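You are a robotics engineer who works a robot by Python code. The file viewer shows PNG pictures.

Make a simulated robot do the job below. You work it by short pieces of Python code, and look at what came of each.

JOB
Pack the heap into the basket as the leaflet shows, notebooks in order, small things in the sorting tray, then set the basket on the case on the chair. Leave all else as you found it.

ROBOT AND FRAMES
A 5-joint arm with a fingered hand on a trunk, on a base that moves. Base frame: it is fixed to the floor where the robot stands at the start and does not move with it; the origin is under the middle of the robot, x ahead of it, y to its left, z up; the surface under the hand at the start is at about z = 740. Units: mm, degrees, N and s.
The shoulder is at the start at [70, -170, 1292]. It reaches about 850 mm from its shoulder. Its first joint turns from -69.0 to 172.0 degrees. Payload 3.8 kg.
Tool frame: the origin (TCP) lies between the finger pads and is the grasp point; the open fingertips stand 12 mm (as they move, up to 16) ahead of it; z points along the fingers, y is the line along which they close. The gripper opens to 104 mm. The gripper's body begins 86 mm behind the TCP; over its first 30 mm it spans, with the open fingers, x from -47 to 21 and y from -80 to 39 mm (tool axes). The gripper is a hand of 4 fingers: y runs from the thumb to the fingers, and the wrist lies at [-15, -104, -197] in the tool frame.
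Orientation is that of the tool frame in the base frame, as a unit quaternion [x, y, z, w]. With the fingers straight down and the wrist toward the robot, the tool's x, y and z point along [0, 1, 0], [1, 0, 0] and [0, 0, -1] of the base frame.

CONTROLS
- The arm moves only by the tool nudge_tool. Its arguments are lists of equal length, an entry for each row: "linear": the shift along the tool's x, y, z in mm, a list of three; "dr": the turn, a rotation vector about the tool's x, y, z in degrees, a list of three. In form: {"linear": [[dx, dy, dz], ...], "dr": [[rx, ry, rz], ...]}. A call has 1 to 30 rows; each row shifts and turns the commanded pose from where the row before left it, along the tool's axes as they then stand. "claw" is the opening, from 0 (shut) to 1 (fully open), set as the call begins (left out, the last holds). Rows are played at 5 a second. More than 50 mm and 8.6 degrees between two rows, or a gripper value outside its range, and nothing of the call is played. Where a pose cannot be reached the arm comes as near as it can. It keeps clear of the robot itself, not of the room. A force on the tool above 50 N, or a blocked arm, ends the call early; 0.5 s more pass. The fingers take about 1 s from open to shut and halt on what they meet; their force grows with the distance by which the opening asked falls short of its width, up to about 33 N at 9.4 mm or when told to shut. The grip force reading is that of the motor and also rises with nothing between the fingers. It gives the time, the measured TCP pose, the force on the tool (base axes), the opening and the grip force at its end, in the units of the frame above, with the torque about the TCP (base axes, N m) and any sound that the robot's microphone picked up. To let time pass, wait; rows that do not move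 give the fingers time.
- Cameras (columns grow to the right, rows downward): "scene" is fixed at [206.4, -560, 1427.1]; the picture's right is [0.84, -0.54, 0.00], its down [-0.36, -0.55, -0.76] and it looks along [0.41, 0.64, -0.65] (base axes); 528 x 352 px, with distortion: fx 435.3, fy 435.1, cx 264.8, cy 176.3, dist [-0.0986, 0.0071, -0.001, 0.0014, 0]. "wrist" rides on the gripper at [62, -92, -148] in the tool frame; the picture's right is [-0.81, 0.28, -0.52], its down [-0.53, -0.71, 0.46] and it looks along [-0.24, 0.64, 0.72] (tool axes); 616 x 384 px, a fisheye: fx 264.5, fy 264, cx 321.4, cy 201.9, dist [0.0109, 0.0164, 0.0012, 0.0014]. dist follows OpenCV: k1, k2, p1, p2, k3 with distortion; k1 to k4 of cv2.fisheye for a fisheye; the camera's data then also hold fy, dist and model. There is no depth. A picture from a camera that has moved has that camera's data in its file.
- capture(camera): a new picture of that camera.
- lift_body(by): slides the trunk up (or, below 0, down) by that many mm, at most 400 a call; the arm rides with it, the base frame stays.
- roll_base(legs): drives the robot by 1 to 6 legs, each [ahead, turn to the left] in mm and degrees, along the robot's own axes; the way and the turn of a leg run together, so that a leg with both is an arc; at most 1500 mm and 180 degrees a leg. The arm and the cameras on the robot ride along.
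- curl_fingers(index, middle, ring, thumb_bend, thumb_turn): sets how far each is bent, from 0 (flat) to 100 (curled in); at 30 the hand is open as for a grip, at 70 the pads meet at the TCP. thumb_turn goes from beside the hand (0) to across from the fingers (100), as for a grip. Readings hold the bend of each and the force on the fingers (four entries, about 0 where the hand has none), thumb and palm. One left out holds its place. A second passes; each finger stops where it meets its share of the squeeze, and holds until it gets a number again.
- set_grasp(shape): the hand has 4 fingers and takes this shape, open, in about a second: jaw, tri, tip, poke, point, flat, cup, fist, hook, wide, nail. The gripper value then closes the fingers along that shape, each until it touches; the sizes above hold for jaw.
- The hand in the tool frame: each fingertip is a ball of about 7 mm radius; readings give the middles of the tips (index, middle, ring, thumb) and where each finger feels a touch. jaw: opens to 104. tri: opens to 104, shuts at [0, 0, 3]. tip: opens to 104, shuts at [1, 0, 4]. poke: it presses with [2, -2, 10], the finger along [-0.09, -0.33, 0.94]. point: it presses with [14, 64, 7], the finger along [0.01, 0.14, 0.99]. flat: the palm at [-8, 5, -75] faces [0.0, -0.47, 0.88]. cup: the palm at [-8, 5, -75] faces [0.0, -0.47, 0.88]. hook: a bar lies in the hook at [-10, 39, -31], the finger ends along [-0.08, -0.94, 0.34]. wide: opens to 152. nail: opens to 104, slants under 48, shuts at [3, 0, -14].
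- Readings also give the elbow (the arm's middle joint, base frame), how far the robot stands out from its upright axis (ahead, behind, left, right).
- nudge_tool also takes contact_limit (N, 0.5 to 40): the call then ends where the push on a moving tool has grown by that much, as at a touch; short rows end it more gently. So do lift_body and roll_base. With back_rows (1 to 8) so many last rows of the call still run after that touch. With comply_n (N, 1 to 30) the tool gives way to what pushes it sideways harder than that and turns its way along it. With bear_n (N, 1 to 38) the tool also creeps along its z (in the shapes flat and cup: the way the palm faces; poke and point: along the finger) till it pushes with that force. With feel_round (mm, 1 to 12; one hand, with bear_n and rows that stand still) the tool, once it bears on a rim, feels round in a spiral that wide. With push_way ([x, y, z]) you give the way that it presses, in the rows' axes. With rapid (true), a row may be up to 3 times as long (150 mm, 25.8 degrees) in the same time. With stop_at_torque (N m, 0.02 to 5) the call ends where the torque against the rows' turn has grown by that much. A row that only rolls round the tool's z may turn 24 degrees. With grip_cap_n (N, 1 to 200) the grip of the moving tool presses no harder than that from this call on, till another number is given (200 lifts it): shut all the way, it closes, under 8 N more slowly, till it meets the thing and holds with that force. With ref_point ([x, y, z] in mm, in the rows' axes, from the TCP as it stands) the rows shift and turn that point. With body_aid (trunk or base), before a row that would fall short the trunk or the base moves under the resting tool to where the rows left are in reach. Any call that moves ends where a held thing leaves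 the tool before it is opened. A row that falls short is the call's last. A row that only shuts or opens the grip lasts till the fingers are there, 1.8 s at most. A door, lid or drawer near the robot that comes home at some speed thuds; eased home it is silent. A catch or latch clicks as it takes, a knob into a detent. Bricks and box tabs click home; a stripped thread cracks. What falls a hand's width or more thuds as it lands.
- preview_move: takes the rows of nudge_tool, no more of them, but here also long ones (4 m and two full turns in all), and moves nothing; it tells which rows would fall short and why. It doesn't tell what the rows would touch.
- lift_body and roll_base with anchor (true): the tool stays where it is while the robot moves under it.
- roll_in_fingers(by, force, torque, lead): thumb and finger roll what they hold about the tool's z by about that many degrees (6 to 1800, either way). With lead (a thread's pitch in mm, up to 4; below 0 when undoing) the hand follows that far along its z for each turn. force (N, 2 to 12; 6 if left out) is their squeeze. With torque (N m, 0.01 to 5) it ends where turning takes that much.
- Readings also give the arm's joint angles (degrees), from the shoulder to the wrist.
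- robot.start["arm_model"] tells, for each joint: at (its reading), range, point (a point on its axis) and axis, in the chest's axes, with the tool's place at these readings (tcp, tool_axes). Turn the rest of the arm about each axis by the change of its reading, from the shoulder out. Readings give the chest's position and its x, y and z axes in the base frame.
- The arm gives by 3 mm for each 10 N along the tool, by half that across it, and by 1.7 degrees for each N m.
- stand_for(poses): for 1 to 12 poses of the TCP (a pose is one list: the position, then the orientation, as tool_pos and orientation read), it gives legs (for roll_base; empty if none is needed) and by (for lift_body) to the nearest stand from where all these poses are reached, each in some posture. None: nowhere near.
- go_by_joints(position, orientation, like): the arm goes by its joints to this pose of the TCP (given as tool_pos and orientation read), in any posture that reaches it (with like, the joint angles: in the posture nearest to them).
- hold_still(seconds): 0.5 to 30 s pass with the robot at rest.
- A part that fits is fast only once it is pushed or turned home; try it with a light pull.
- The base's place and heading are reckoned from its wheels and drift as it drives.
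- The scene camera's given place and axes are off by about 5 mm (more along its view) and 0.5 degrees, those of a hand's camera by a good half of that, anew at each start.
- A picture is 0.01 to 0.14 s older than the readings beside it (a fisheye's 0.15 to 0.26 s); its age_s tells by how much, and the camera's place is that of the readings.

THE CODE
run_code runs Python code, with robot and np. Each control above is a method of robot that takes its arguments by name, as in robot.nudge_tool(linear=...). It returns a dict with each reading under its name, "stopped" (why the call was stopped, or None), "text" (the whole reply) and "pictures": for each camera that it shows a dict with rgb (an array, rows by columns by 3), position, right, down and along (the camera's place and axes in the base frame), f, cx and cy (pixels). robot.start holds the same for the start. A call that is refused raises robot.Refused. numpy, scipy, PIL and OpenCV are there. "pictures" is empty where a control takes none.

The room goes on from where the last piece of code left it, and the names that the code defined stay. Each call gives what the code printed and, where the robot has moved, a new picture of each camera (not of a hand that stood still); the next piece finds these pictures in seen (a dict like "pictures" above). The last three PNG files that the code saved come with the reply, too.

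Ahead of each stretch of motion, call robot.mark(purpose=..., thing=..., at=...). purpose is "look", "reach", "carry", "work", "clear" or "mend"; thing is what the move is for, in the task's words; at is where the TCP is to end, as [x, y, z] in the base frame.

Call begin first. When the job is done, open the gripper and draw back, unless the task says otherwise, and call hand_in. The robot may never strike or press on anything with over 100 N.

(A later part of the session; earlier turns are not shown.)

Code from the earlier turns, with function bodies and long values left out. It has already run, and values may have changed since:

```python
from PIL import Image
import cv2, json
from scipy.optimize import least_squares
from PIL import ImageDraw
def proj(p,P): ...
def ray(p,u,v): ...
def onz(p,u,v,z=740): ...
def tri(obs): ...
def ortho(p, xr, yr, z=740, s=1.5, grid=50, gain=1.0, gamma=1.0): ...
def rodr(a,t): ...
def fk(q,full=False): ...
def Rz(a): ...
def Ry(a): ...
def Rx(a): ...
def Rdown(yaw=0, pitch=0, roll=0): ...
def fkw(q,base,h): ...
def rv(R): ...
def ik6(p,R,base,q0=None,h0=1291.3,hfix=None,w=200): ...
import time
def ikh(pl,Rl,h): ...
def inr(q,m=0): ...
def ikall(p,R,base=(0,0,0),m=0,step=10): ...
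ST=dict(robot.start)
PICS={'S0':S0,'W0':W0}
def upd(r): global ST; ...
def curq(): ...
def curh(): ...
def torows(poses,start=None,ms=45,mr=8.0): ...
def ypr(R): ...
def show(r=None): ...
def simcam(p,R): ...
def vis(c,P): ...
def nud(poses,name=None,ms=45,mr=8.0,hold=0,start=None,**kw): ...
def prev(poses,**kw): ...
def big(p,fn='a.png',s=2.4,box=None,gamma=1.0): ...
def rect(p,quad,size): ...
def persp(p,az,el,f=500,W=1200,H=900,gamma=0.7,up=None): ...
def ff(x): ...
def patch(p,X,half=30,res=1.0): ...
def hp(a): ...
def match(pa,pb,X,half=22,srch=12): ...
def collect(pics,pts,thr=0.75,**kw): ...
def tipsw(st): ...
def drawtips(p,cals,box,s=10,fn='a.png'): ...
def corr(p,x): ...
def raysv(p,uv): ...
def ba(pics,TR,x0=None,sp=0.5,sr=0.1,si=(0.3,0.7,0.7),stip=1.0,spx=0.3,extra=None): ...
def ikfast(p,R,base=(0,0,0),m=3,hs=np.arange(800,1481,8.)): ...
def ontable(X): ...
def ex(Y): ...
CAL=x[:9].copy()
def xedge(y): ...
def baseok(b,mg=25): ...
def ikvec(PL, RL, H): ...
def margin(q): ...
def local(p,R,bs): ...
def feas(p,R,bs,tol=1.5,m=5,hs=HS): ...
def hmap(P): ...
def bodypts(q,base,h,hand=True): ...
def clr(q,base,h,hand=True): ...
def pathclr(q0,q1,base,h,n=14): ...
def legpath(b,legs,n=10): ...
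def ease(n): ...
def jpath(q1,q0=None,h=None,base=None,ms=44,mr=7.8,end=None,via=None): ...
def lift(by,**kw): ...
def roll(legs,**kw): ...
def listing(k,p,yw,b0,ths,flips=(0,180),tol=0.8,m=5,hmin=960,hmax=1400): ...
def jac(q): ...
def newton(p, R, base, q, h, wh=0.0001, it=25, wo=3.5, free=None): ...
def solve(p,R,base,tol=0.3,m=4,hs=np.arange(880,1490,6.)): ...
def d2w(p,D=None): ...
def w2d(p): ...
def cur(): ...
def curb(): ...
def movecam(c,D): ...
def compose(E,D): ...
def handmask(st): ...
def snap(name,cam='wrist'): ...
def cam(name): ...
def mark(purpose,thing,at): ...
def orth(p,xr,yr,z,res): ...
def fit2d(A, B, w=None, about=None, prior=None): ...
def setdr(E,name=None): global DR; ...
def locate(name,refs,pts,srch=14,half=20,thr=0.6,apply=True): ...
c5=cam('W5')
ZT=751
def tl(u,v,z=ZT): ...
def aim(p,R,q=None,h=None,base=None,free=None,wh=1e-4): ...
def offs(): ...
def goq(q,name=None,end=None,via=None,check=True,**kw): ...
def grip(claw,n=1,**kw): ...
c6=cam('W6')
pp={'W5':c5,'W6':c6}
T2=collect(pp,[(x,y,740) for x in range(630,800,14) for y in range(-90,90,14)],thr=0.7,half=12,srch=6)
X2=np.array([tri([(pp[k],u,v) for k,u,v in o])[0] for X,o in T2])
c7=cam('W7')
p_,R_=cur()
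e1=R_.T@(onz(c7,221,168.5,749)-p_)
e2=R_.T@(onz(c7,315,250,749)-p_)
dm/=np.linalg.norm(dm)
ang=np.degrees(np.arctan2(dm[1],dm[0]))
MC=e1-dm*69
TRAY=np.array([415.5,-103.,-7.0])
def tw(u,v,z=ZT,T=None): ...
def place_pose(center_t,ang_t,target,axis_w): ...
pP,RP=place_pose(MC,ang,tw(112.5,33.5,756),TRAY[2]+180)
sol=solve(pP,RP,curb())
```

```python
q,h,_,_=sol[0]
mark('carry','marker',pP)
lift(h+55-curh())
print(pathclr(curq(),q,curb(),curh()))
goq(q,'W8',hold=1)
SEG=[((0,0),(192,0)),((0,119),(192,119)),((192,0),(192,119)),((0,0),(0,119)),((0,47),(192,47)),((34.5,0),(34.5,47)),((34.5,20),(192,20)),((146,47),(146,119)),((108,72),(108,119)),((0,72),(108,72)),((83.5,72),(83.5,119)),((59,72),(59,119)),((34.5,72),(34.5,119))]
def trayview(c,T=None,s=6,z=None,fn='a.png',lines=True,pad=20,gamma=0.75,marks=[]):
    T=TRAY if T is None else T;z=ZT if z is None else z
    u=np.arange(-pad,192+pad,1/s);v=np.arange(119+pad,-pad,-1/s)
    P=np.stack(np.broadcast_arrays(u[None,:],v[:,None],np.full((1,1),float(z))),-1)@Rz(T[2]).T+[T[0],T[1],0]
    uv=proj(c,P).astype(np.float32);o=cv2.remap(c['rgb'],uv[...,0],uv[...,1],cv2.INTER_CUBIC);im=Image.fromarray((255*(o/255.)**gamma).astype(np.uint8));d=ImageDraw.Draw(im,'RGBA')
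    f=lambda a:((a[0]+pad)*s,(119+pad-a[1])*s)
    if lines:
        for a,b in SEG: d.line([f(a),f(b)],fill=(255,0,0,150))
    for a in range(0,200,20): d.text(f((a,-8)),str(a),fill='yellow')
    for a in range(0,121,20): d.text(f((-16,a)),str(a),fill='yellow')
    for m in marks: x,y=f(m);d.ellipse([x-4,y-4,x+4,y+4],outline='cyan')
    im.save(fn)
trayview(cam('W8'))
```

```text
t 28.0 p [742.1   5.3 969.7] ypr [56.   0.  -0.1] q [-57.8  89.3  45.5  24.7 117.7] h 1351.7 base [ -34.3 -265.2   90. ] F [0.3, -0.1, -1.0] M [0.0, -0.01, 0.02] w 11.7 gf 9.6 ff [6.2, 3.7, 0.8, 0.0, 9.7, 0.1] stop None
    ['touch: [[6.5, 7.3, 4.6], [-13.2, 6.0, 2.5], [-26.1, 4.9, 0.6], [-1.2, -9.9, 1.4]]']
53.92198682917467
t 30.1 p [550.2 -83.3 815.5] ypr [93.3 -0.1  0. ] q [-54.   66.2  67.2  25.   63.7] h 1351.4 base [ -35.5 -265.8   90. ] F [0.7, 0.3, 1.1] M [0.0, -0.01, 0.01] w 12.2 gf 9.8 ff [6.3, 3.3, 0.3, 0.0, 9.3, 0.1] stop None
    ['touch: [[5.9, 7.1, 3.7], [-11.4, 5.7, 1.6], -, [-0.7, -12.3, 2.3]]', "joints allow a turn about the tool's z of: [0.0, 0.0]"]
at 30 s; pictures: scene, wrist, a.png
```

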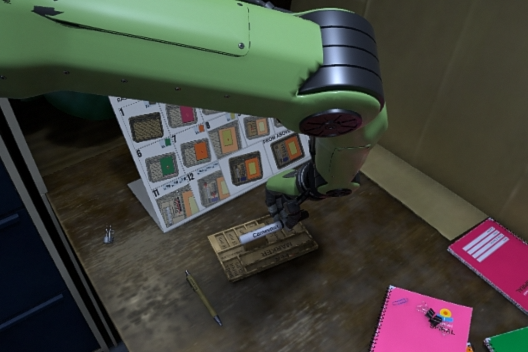

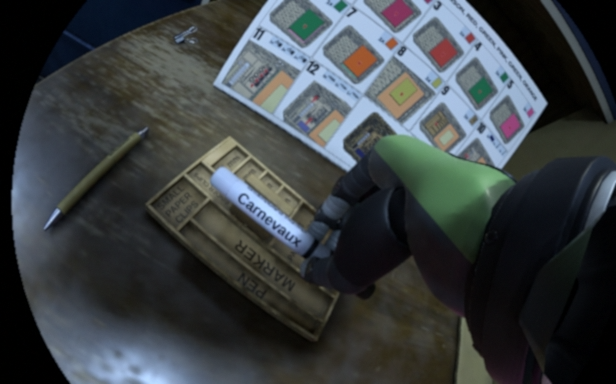

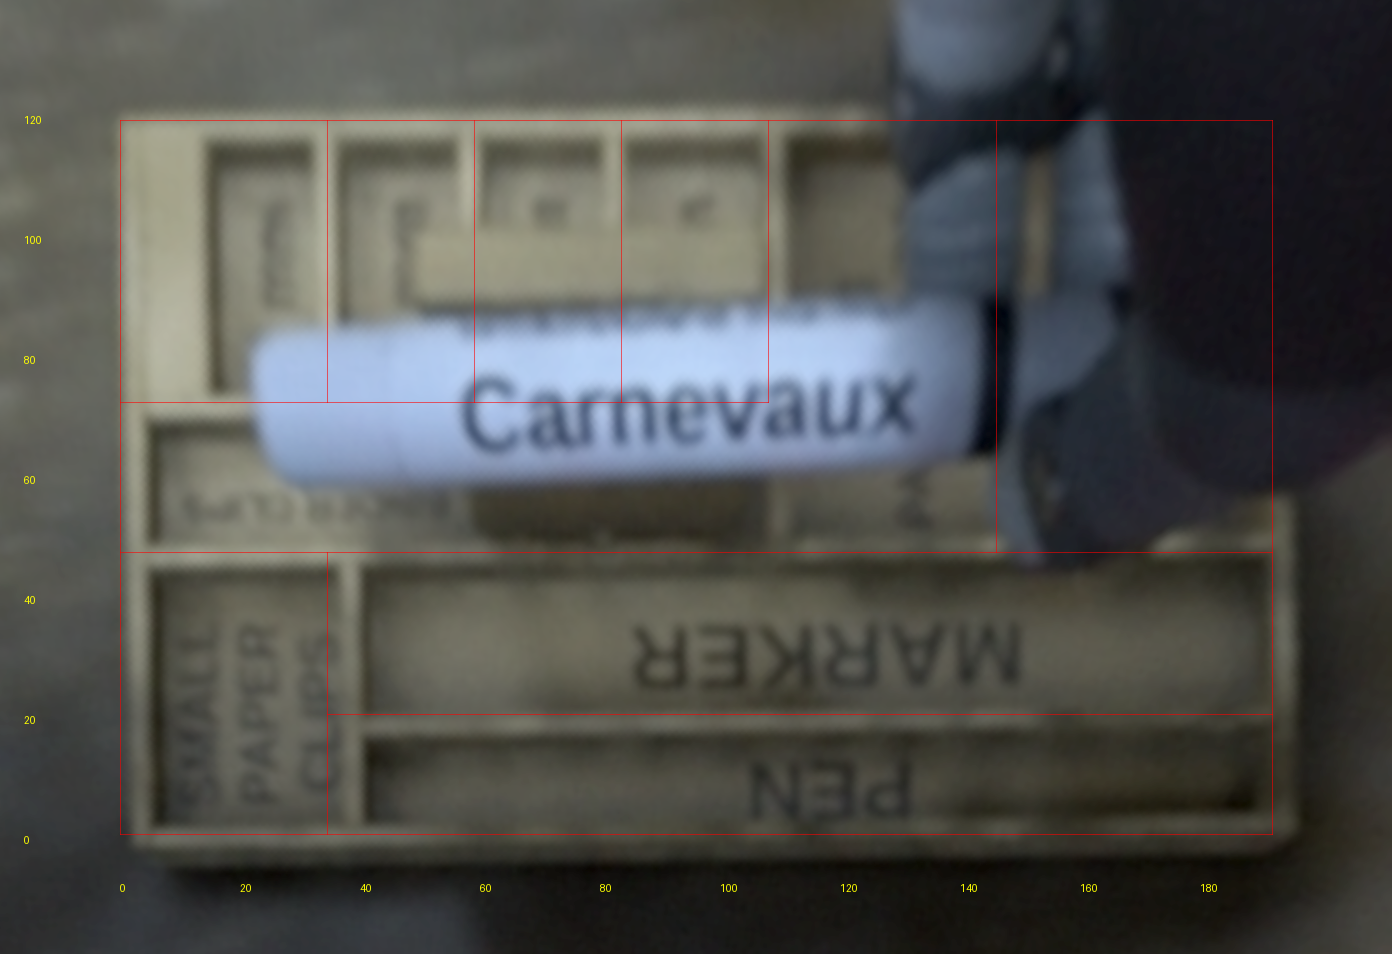

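```python
def ontool(c,u,v,zt):
    p,R=cur();o=R.T@(c['position']-p);d=R.T@ray(c,u,v);return o+d*(zt-o[2])/d[2]
c8=cam('W8');big(PICS['W8'],'b.png',s=8,box=(195,150,395,310),gamma=0.6)
print(ontool(c8,217,174,4.3),ontool(c8,310.5,248,4.3),ontool(c7,369,294,4.3))
p_,R_=cur()
# marker's axis from the top view (plane z=ZT), carried to the marker's height
def viaplane(c,P,z): d=P-c['position'];return c['position']+d*(z-c['position'][2])/d[2]
zm=p_[2]-4.3
a=viaplane(c8,tw(23,71),zm);b=viaplane(c8,tw(145,77),zm);a=R_.T@(a-p_);b=R_.T@(b-p_);print(a,b)
dm=(a-b)/np.linalg.norm(a-b);ang=np.degrees(np.arctan2(dm[1],dm[0]));MC=a-dm*71;MC[1]-=1;print(ang,MC)
TRAY=np.r_[tw(2.0,-1.0)[:2],TRAY[2]+0.8];print(TRAY)
pP,RP=place_pose(MC,ang,tw(113,32.5,756),TRAY[2]+180);print(pP,ypr(RP))
q,h,_=aim(pP-offs(),RP,h=1297);print(pP[2]+curh()-h)
```

```text
[86.7 12.2  4.3] [1.5 0.7 4.3] [-177.8   36.2    4.3]
[88.9 12.6  4.3] [1.3 1.  4.3]
7.501269798083587 [18.5  2.3  4.3]
[ 417.4 -104.2   -6.2]
[551.7 -86.  760.3] [91.3 -0.   0. ]
aim q [-53.4  65.1  66.9  24.   64.1] h 1300.5 err 0.0 0.0 margin 12.6
811.2178332925985
at 30 s; pictures: b.png
```

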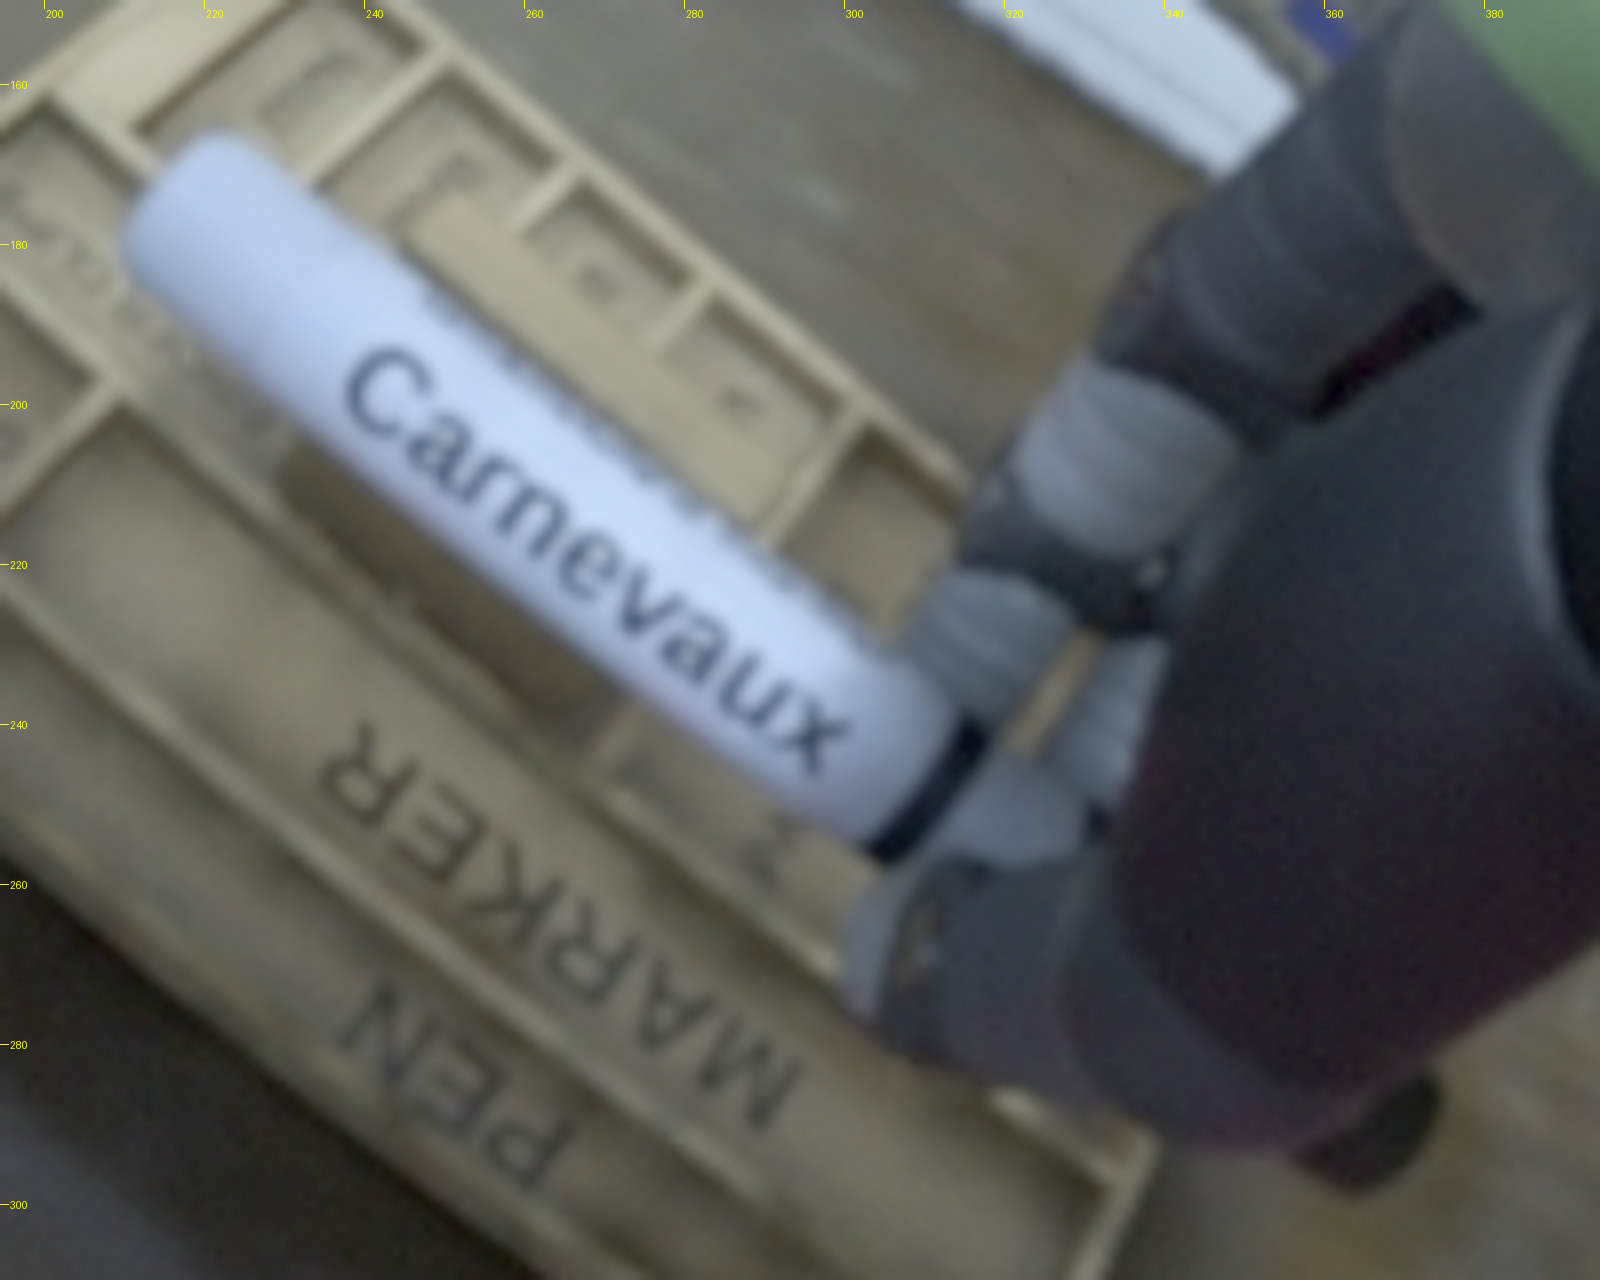

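```python
print(ontool(c8,369,294,4.3))
goq(q,end=(pP+[0,0,curh()-h],RP))
lift(772-cur()[0][2])
r=lift(757-cur()[0][2],contact_limit=2)
snap('W9');trayview(cam('W9'))
```

```text
[-58.1  -9.9   4.3]
t 30.7 p [553.3 -87.  809.8] ypr [91.3 -0.1  0.1] q [-53.5  65.3  66.7  24.2  64.4] h 1351.4 base [ -35.6 -265.8   90. ] F [-0.8, 0.0, -0.9] M [0.03, -0.01, 0.02] w 12.2 gf 10.1 ff [6.3, 3.3, 0.3, 0.0, 9.3, 0.0] stop None
    ['touch: [[6.1, 7.1, 3.7], [-12.0, 5.2, 2.2], -, [-1.5, -10.4, 1.9]]', "joints allow a turn about the tool's z of: [0.0, 0.0]"]
t 31.8 p [552.7 -86.8 773.7] ypr [91.4 -0.1  0.1] q [-53.5  65.4  66.7  24.2  64.5] h 1312.4 base [ -35.6 -266.1   90. ] F [0.1, -0.8, 0.0] M [0.03, -0.04, 0.01] w 10.7 gf 9.6 ff [5.3, 2.8, 0.6, 0.0, 8.7, 0.0] stop None
    ['touch: [[6.1, 6.0, 4.1], [-9.6, 5.3, 4.3], [-26.0, 4.7, 0.9], [-0.8, -10.4, 3.0]]']
t 33.4 p [552.6 -85.3 762.4] ypr [91.4 -0.1  0.1] q [-53.5  65.4  66.7  24.2  64.5] h 1301.8 base [ -34.7 -265.1   90. ] F [1.2, -0.3, 1.3] M [-0.01, 0.0, 0.01] w 10.3 gf 10.0 ff [6.1, 3.2, 0.6, 0.0, 9.9, 0.0] stop the force on the tool changed by as much as was asked; the commanded pose is now the measured one
    ['touch: [[6.1, 5.2, 4.0], [-10.3, 5.3, 5.0], [-26.4, 5.3, 0.2], [-0.9, -12.0, 3.4]]', 'stopped: the force on the tool changed by as much as was asked; the commanded pose is now the measured one']
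at 33 s; pictures: scene, wrist, a.png
```

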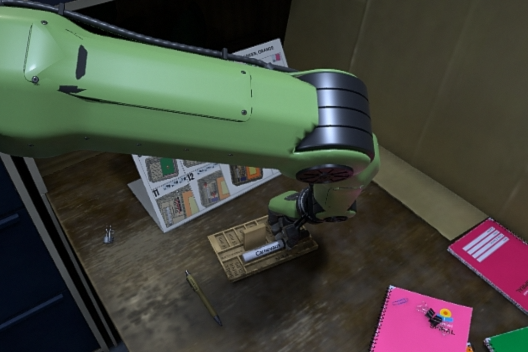

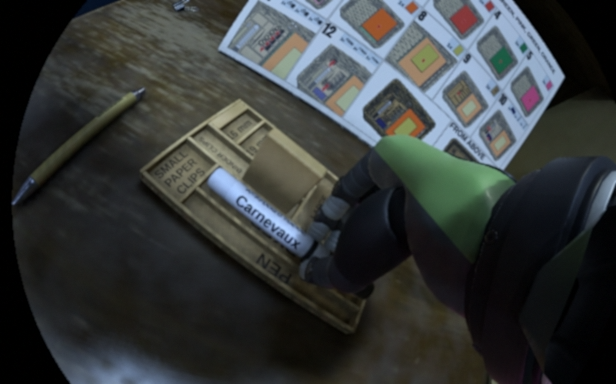

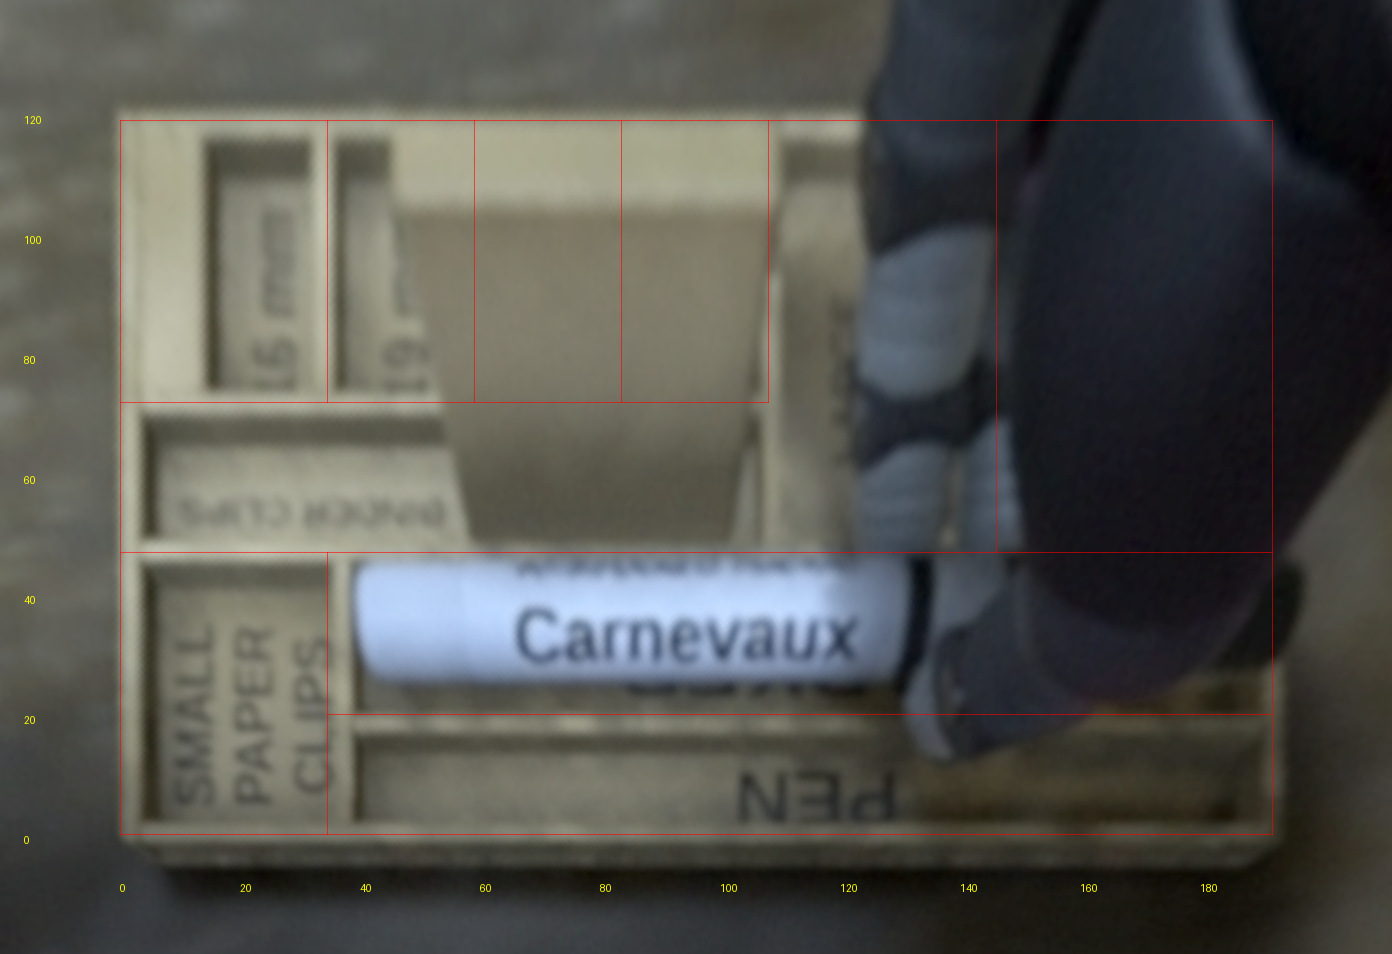

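```python
mark('clear','marker',cur()[0]+[0,0,70])
grip(0.25)
lift(70)
time.sleep(0.3);snap('W10');c10=cam('W10');trayview(c10)
ortho(c10,(190,430),(-220,200),z=745,s=3.4,gamma=0.7,grid=20).save('b.png')
big(PICS['W10'],'c.png',s=9,box=(200,10,360,150),gamma=0.9)
```

```text
t 34.9 p [553.5 -86.1 762.1] ypr [91.4 -0.1  0.1] q [-53.5  65.4  66.6  24.3  64.5] h 1303.1 base [ -34.3 -264.3   90. ] F [0.1, -0.2, 2.2] M [0.06, -0.06, -0.01] w 27.3 gf 0.0 ff [0.0, 2.2, 0.0, 0.0, 0.0, 0.1] stop None
    ['mean force: [-0.17, -0.29, 0.85]', 'touch: [-, [-14.6, 19.7, 11.5], -, -]', "joints allow a turn about the tool's z of: [0.0, 0.0]"]
t 36.3 p [552.5 -86.5 831.4] ypr [91.4 -0.1  0.1] q [-53.5  65.3  66.8  24.1  64.4] h 1372.2 base [ -34.5 -266.7   90. ] F [-0.5, 0.4, -1.3] M [-0.01, 0.0, -0.01] w 25.6 gf 0.0 ff [0.0, 0.0, 0.0, 0.1, 0.0, 0.0] stop None
at 36 s; pictures: scene, wrist, a.png, b.png, c.png
```

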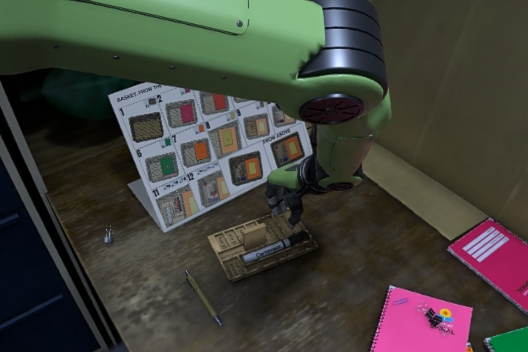

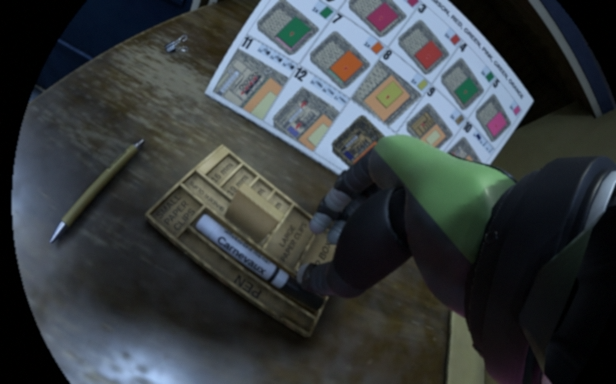

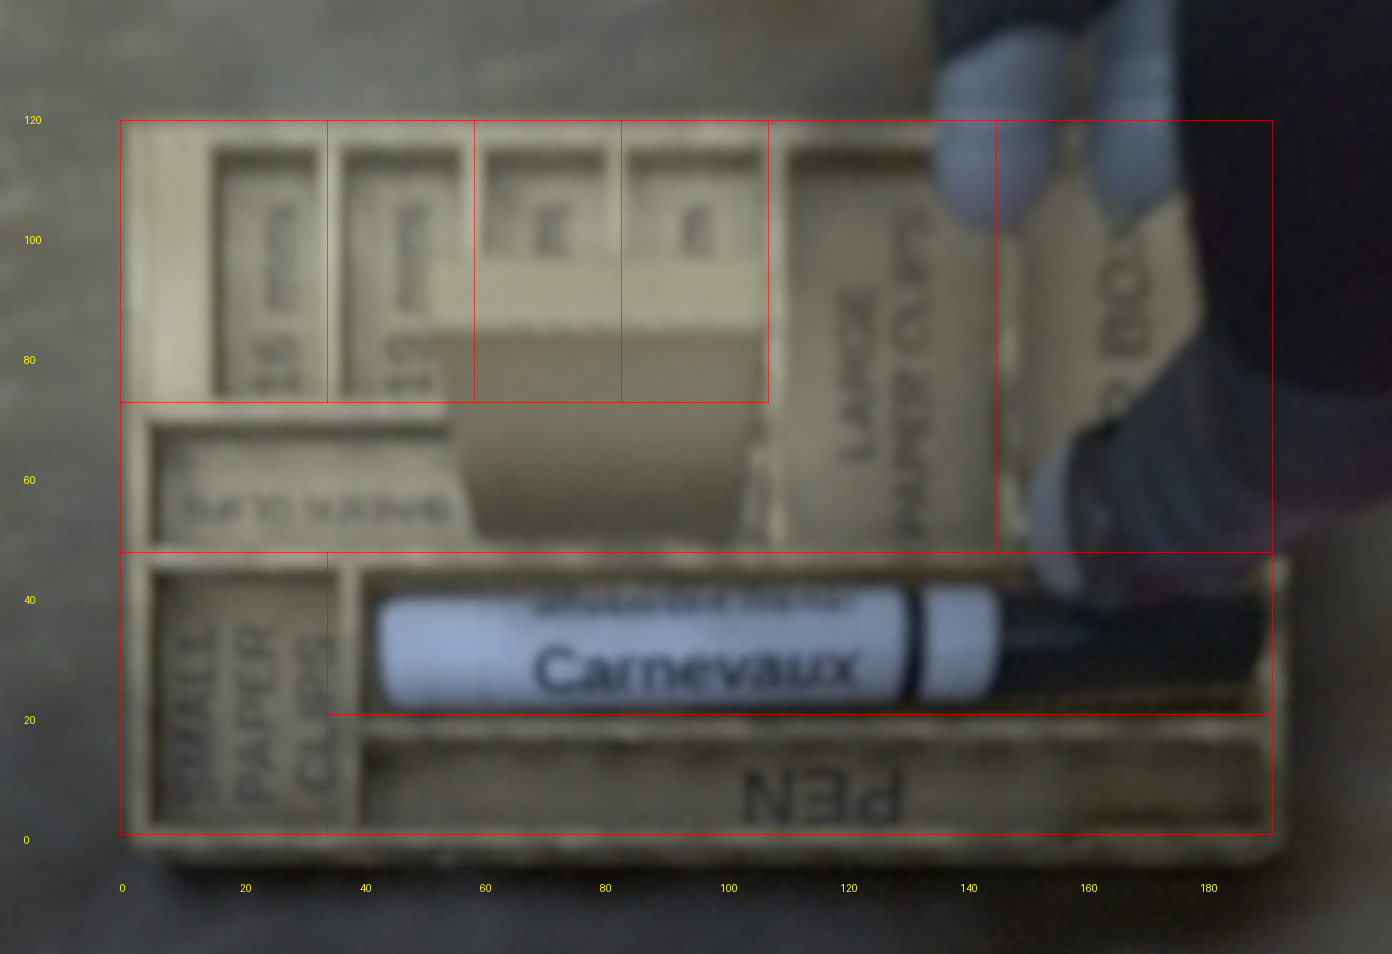

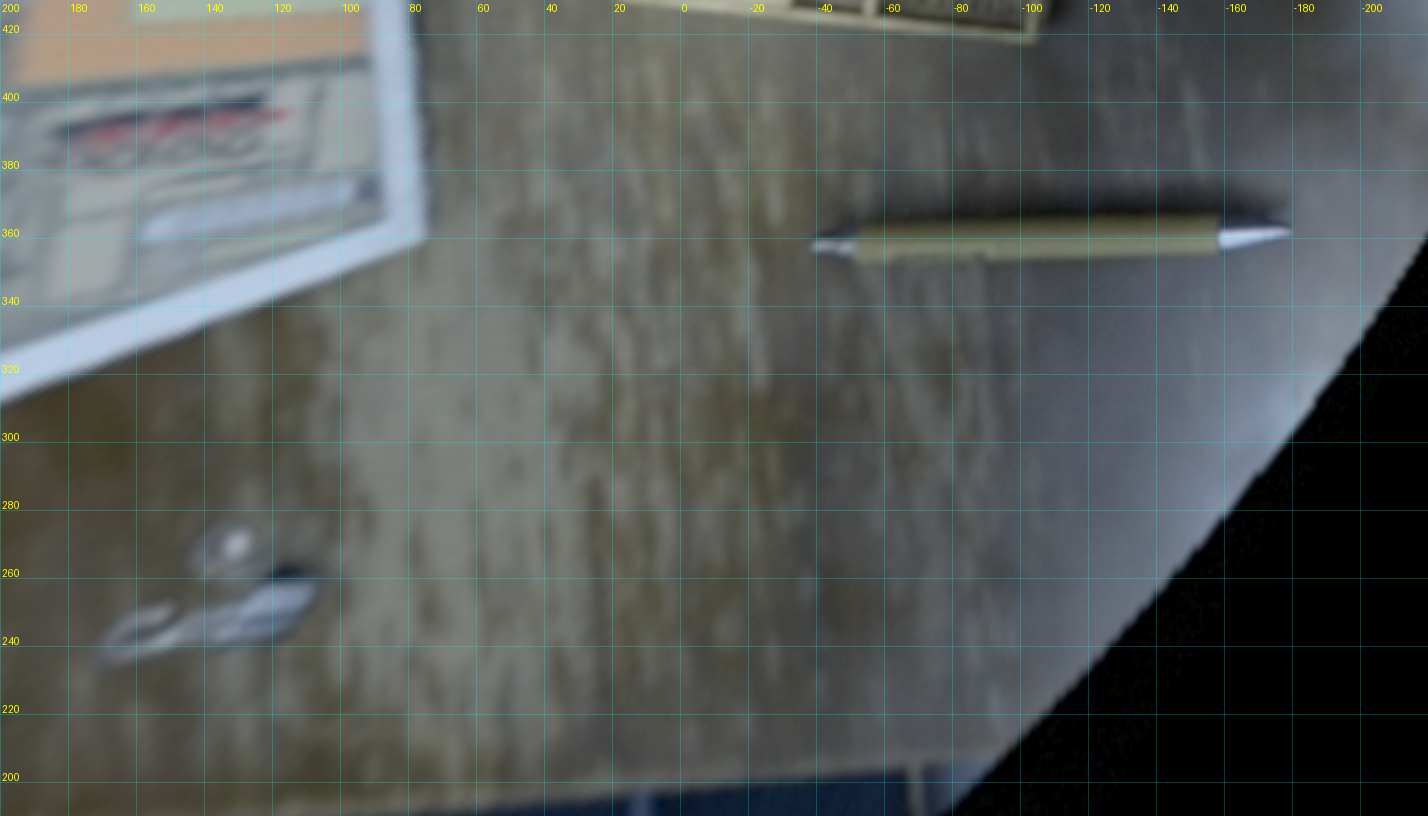

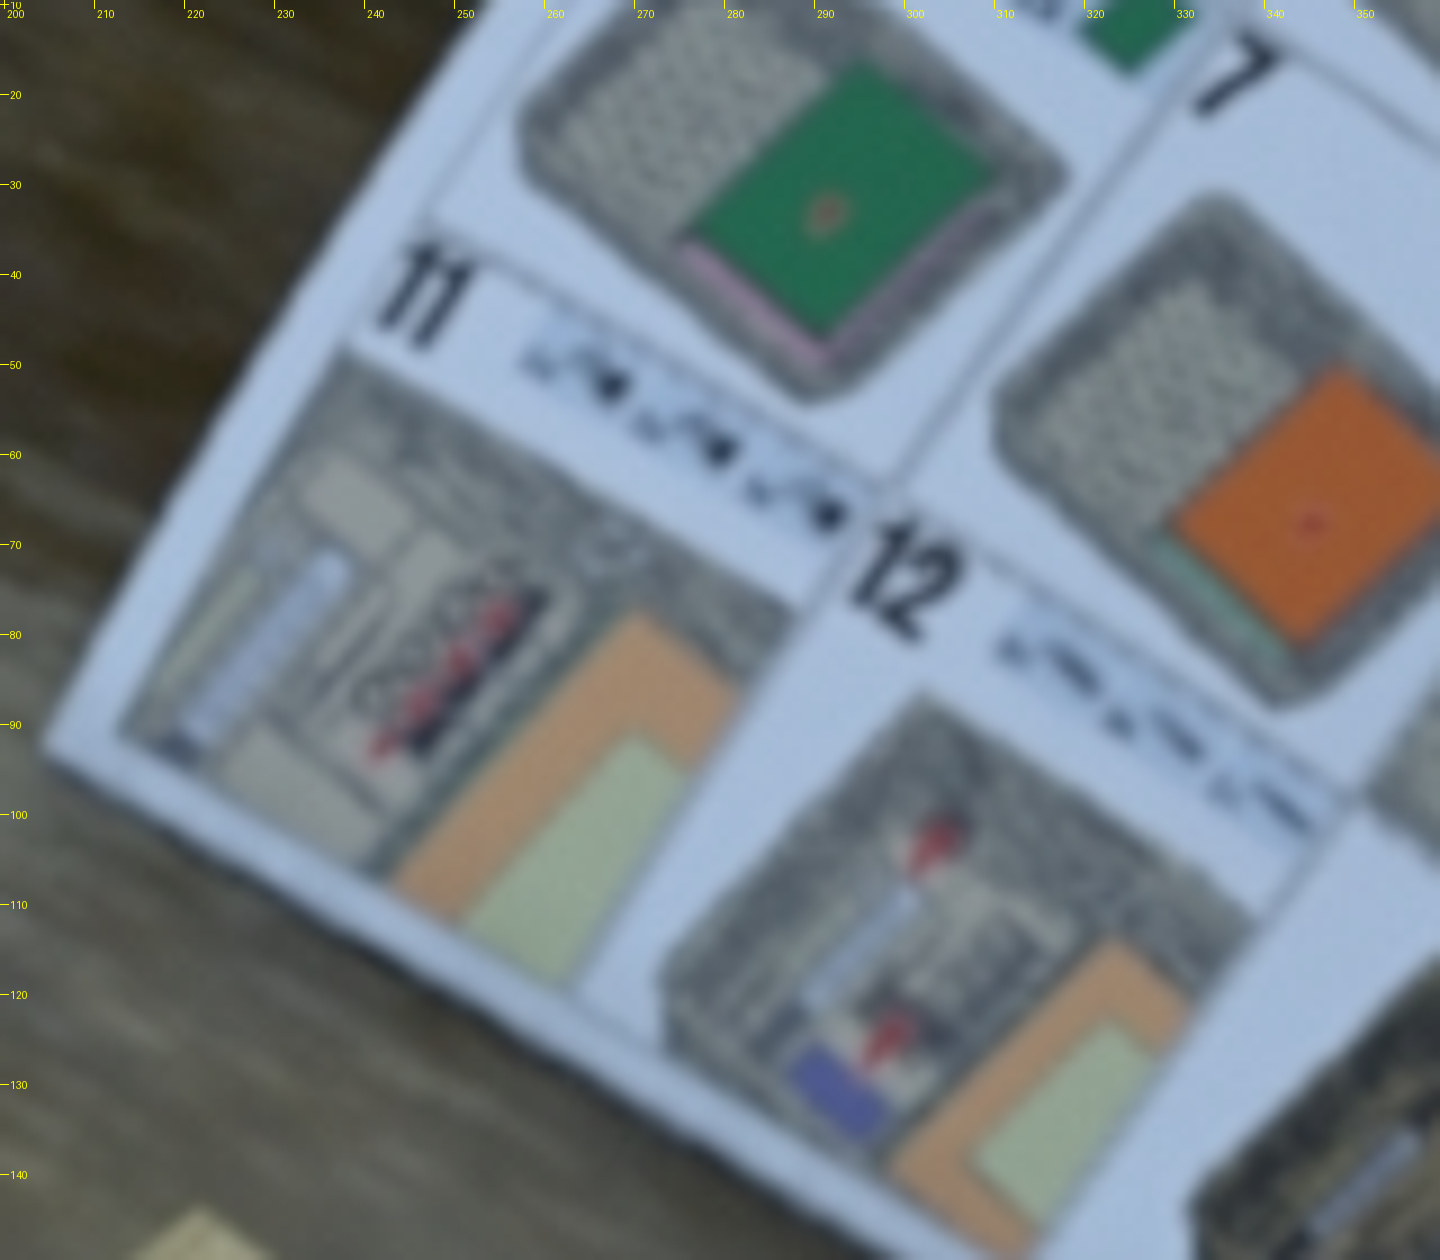

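```python
b=curb();print(b)
for yw in (1.8,181.8):
    for ro in (0,-10,10):
        print(yw,ro,[(s[0].round(),round(s[1])) for s in solve((360.3,-129,734),Rdown(yw,0,ro),b,m=-3)])
for yw in (-15,165,75,255): print('B5',yw,[(s[0].round(),round(s[1])) for s in solve((252,118,734),Rdown(yw),b,m=-3)])
for yw in (-6,174): print('slot',yw,[(s[0].round(),round(s[1])) for s in solve(tw(60,105,745),Rdown(yw),b,m=-3)])
for yw in (84,264): print('penpl',yw,[(s[0].round(),round(s[1])) for s in solve(tw(133,10,748),Rdown(yw),b,m=-3)])
```

```text
[ -34.5 -266.7   90. ]
1.8 0 [(array([-61.,  58., 140., -95., 136.]), 1174)]
1.8 -10 [(array([ -48.,   44.,  132., -102.,  114.]), 1206)]
1.8 10 []
181.8 0 []
181.8 -10 []
181.8 10 []
B5 -15 []
B5 165 [(array([-51., 123., 111.,  23.,  60.]), 1080)]
B5 75 [(array([ -6.,  12.,  60., -19.,  20.]), 1449), (array([-64., 137., 137., -60., 150.]), 1102)]
B5 255 []
slot -6 [(array([-19.,  38.,  82., -71., 106.]), 1346)]
slot 174 []
penpl 84 [(array([-51.,  60.,  65.,  21.,  65.]), 1312)]
penpl 264 []
at 36 s; pictures: none, as the robot has not moved
```

```python
NP=np.array([3,0,-14.])
Rp=Rdown(1.8,0,-3);pp_=np.array([360.3,-129,747.6])-Rp@NP
q,h,_,_=solve(pp_,Rp,curb(),m=0)[0];print(q,h)
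print([round(clr(curq()+(q-curq())*t,curb(),curh())) for t in np.linspace(0,1,11)])
r=prev(jpath(q))
if 'short' not in r['text'] and pathclr(curq(),q,curb(),curh())>20:
    mark('reach','pen',pp_)
    r=upd(robot.set_grasp(shape='nail'));show(r);print(ST['fingertips'],ST['bend'])
    goq(q,claw=22/104);print(ST['fingertips'],ST['bend'])
    lift(h+55-curh());time.sleep(0.4);snap('W11');big(PICS['W11'],'a.png',gamma=0.7)
```

```text
[-57.1  53.1 137.2 -96.1 129. ] 1185.8915255109164
[71, 54, 43, 37, 38, -4, 56, 74, 97, 125, 158]
14 every row is in reach
at 36 s; pictures: scene, wrist
```

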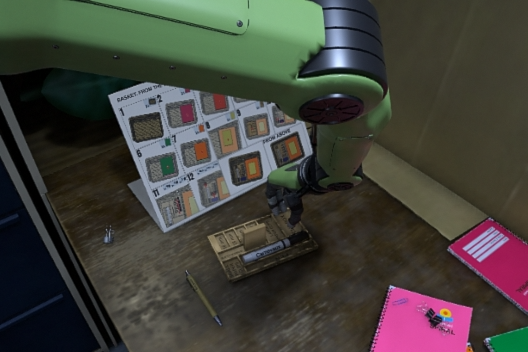

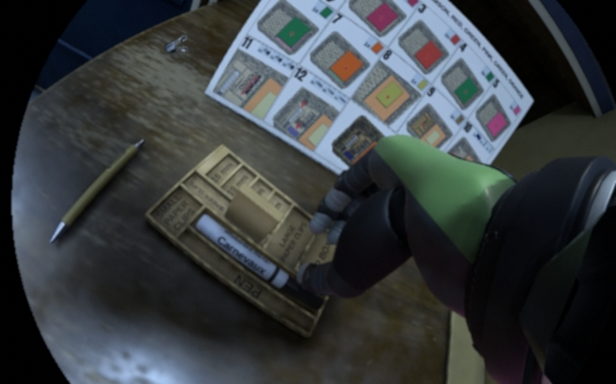

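```python
from scipy.optimize import minimize
def bez(q0,q1,via,t): return q0*(1-t)**2+2*t*(1-t)*(2*np.array(via)-(q0+q1)/2)+q1*t*t
def findvia(q1,q0=None,h=None,base=None,want=45,tilt=0.0,zline=0.02):
    q0=curq() if q0 is None else q0;h=curh() if h is None else h;base=curb() if base is None else base;q1=np.array(q1,float)
    ts=np.linspace(0,1,15)[1:-1];a=fkw(q0,base,h);b=fkw(q1,base,h);mid=(q0+q1)/2
    def res(d):
        r=[d*0.25]
        for t in ts:
            q=bez(q0,q1,mid+d,t);p,R=fkw(q,base,h);ln=a[0]*(1-t)+b[0]*t
            r.append([max(0,ln[2]-p[2])*0.3,*((p-ln)*zline),max(0,3-margin(q))*3,*(tilt*57.3*(R[:2,2]-a[1][:2,2]*(1-t)-b[1][:2,2]*t))])
        return np.concatenate(r)
    d=least_squares(res,np.zeros(5)).x;via=mid+d
    cl=[round(clr(bez(q0,q1,via,t),base,h)) for t in np.linspace(0,1,15)]
    tl_=max(np.degrees(np.arccos(-fkw(bez(q0,q1,via,t),base,h)[1][2,2])) for t in ts)
    print('via',d,'clear',cl,'tilt',round(tl_,1));return via,min(cl)
via,c=findvia(q)
r=prev(jpath(q,via=via))
if 'short' not in r['text'] and c>25:
    mark('reach','pen',pp_)
    r=upd(robot.set_grasp(shape='nail'));show(r);print(ST['fingertips'],ST['bend'])
    goq(q,via=via,claw=22/104);print(ST['fingertips'],ST['bend'])
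    lift(h+55-curh());time.sleep(0.4);snap('W11');big(PICS['W11'],'a.png',gamma=0.7)
```

```text
via [-1.7 16.5  5.9 -8.2 -1.3] clear [71, 73, 86, 92, 97, 102, 107, 112, 127, 135, 93, 138, 146, 152, 158] tilt 11.9
19 every row is in reach
t 37.2 p [552.8 -86.3 831.8] ypr [91.4 -0.1  0.1] q [-53.5  65.4  66.7  24.2  64.4] h 1372.2 base [ -34.8 -266.8   90. ] F [0.5, 0.0, -0.2] M [0.0, 0.0, -0.01] w 98.8 gf 0.1 ff [0.0, 0.0, 0.0, 0.0, 0.1, 0.0] stop None
[[1.2, 57.7, 2.7], [-10.5, -3.2, -43.8], [-25.0, -7.0, -49.9], [0.2, -59.2, 2.2]] [31.0, 91.0, 92.0, 30.0, 97.0]
t 41.5 p [ 360.1 -132.1  921.4] ypr [ 1.6 -0.  -3. ] q [-57.4  53.2 137.2 -96.2 129.4] h 1372.9 base [ -36.5 -266.8   90. ] F [0.2, 0.0, -0.1] M [0.03, 0.06, 0.02] w 22.1 gf 0.0 ff [0.0, 0.0, 0.1, 0.0, 0.0, 0.0] stop None
    ["joints allow a turn about the tool's z of: [0.0, 0.0]"]
[[3.3, 18.1, -13.3], [-9.4, -4.3, -47.3], [-24.9, -6.6, -54.6], [1.9, -18.3, -14.5]] [72.0, 93.0, 95.0, 50.0, 100.0]
t 43.5 p [ 358.9 -133.5  788.6] ypr [ 1.5  0.1 -3.2] q [-57.1  53.  137.4 -96.5 129. ] h 1240.6 base [ -34.9 -264.7   90. ] F [1.4, -0.1, 0.1] M [-0.01, -0.01, -0.02] w 22.1 gf 0.0 ff [0.1, 0.0, 0.0, 0.0, 0.0, 0.0] stop None
at 44 s; pictures: scene, wrist, a.png
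```

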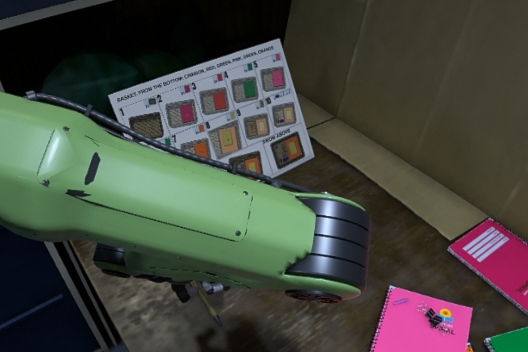

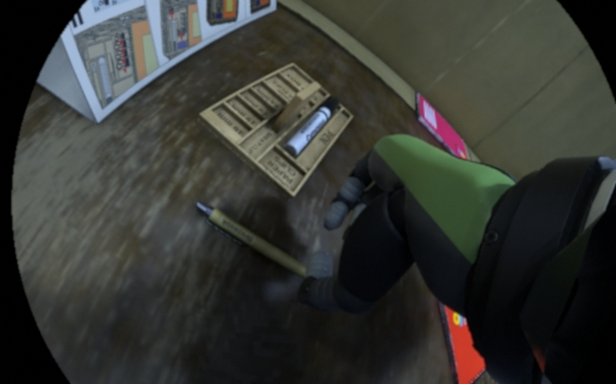

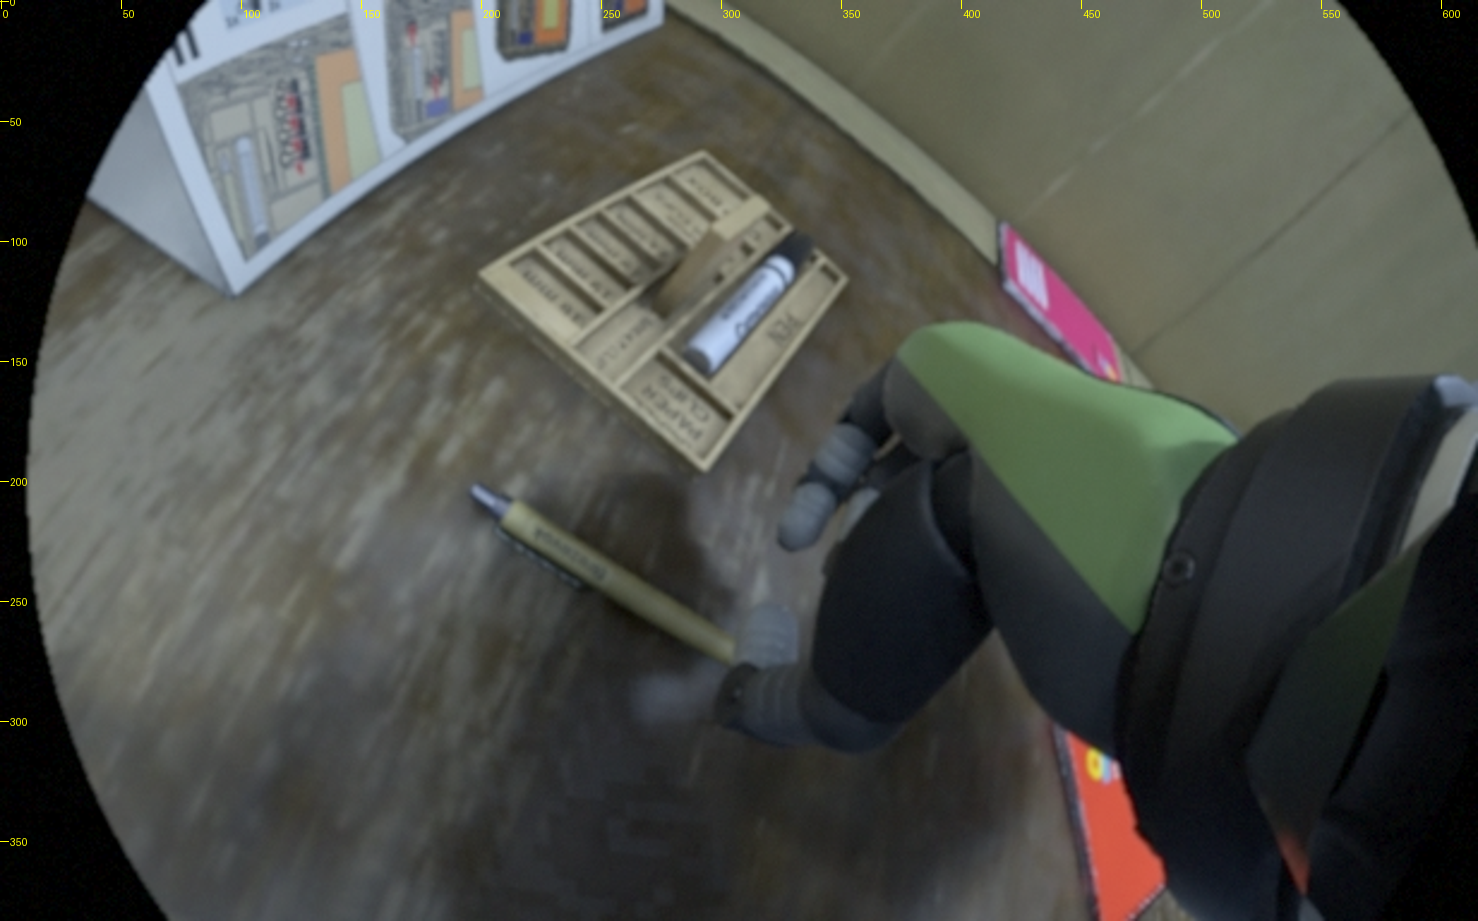

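```python
def topview(name,z,c0=None,half=60,s=9,fn='a.png',gamma=0.7,gain=1.0,pts=[],grid=10,tips=True):
    c=cam(name);st=PICS[name]['st'];T=np.array([d2w(t,PICS[name]['DR']) for t in tipsw(st)])
    if c0 is None: c0=(T[0]+T[3])/2
    xr=(round(c0[0])-half,round(c0[0])+half);yr=(round(c0[1])-half,round(c0[1])+half)
    im=ortho(c,xr,yr,z=z,s=s,grid=grid,gamma=gamma,gain=gain);d=ImageDraw.Draw(im)
    f=lambda P:((yr[1]-P[1])*s,(xr[1]-P[0])*s)
    if tips:
        for t,col in ((T[0],'red'),(T[3],'orange')):
            x,y=f(t);d.ellipse([x-7*s,y-7*s,x+7*s,y+7*s],outline=col)
        d.line([f(T[0]),f(T[3])],fill='red');print('tips',T[0],T[3],'mid',(T[0]+T[3])/2)
    for P in pts: x,y=f(P);d.ellipse([x-4,y-4,x+4,y+4],outline='cyan')
    im.save(fn);return im
topview('W11',745.6,c0=(360,-100),half=80,s=7)
trayview(cam('W11'),fn='b.png',z=744,lines=False)
drawtips(PICS['W11'],[np.zeros(6),CAL],(280,180,400,320),s=8,fn='c.png')
```

```text
tips [ 376.9 -129.   801.7] [ 340.5 -131.3  802.9] mid [ 358.7 -130.2  802.3]
at 44 s; pictures: a.png, b.png, c.png
```

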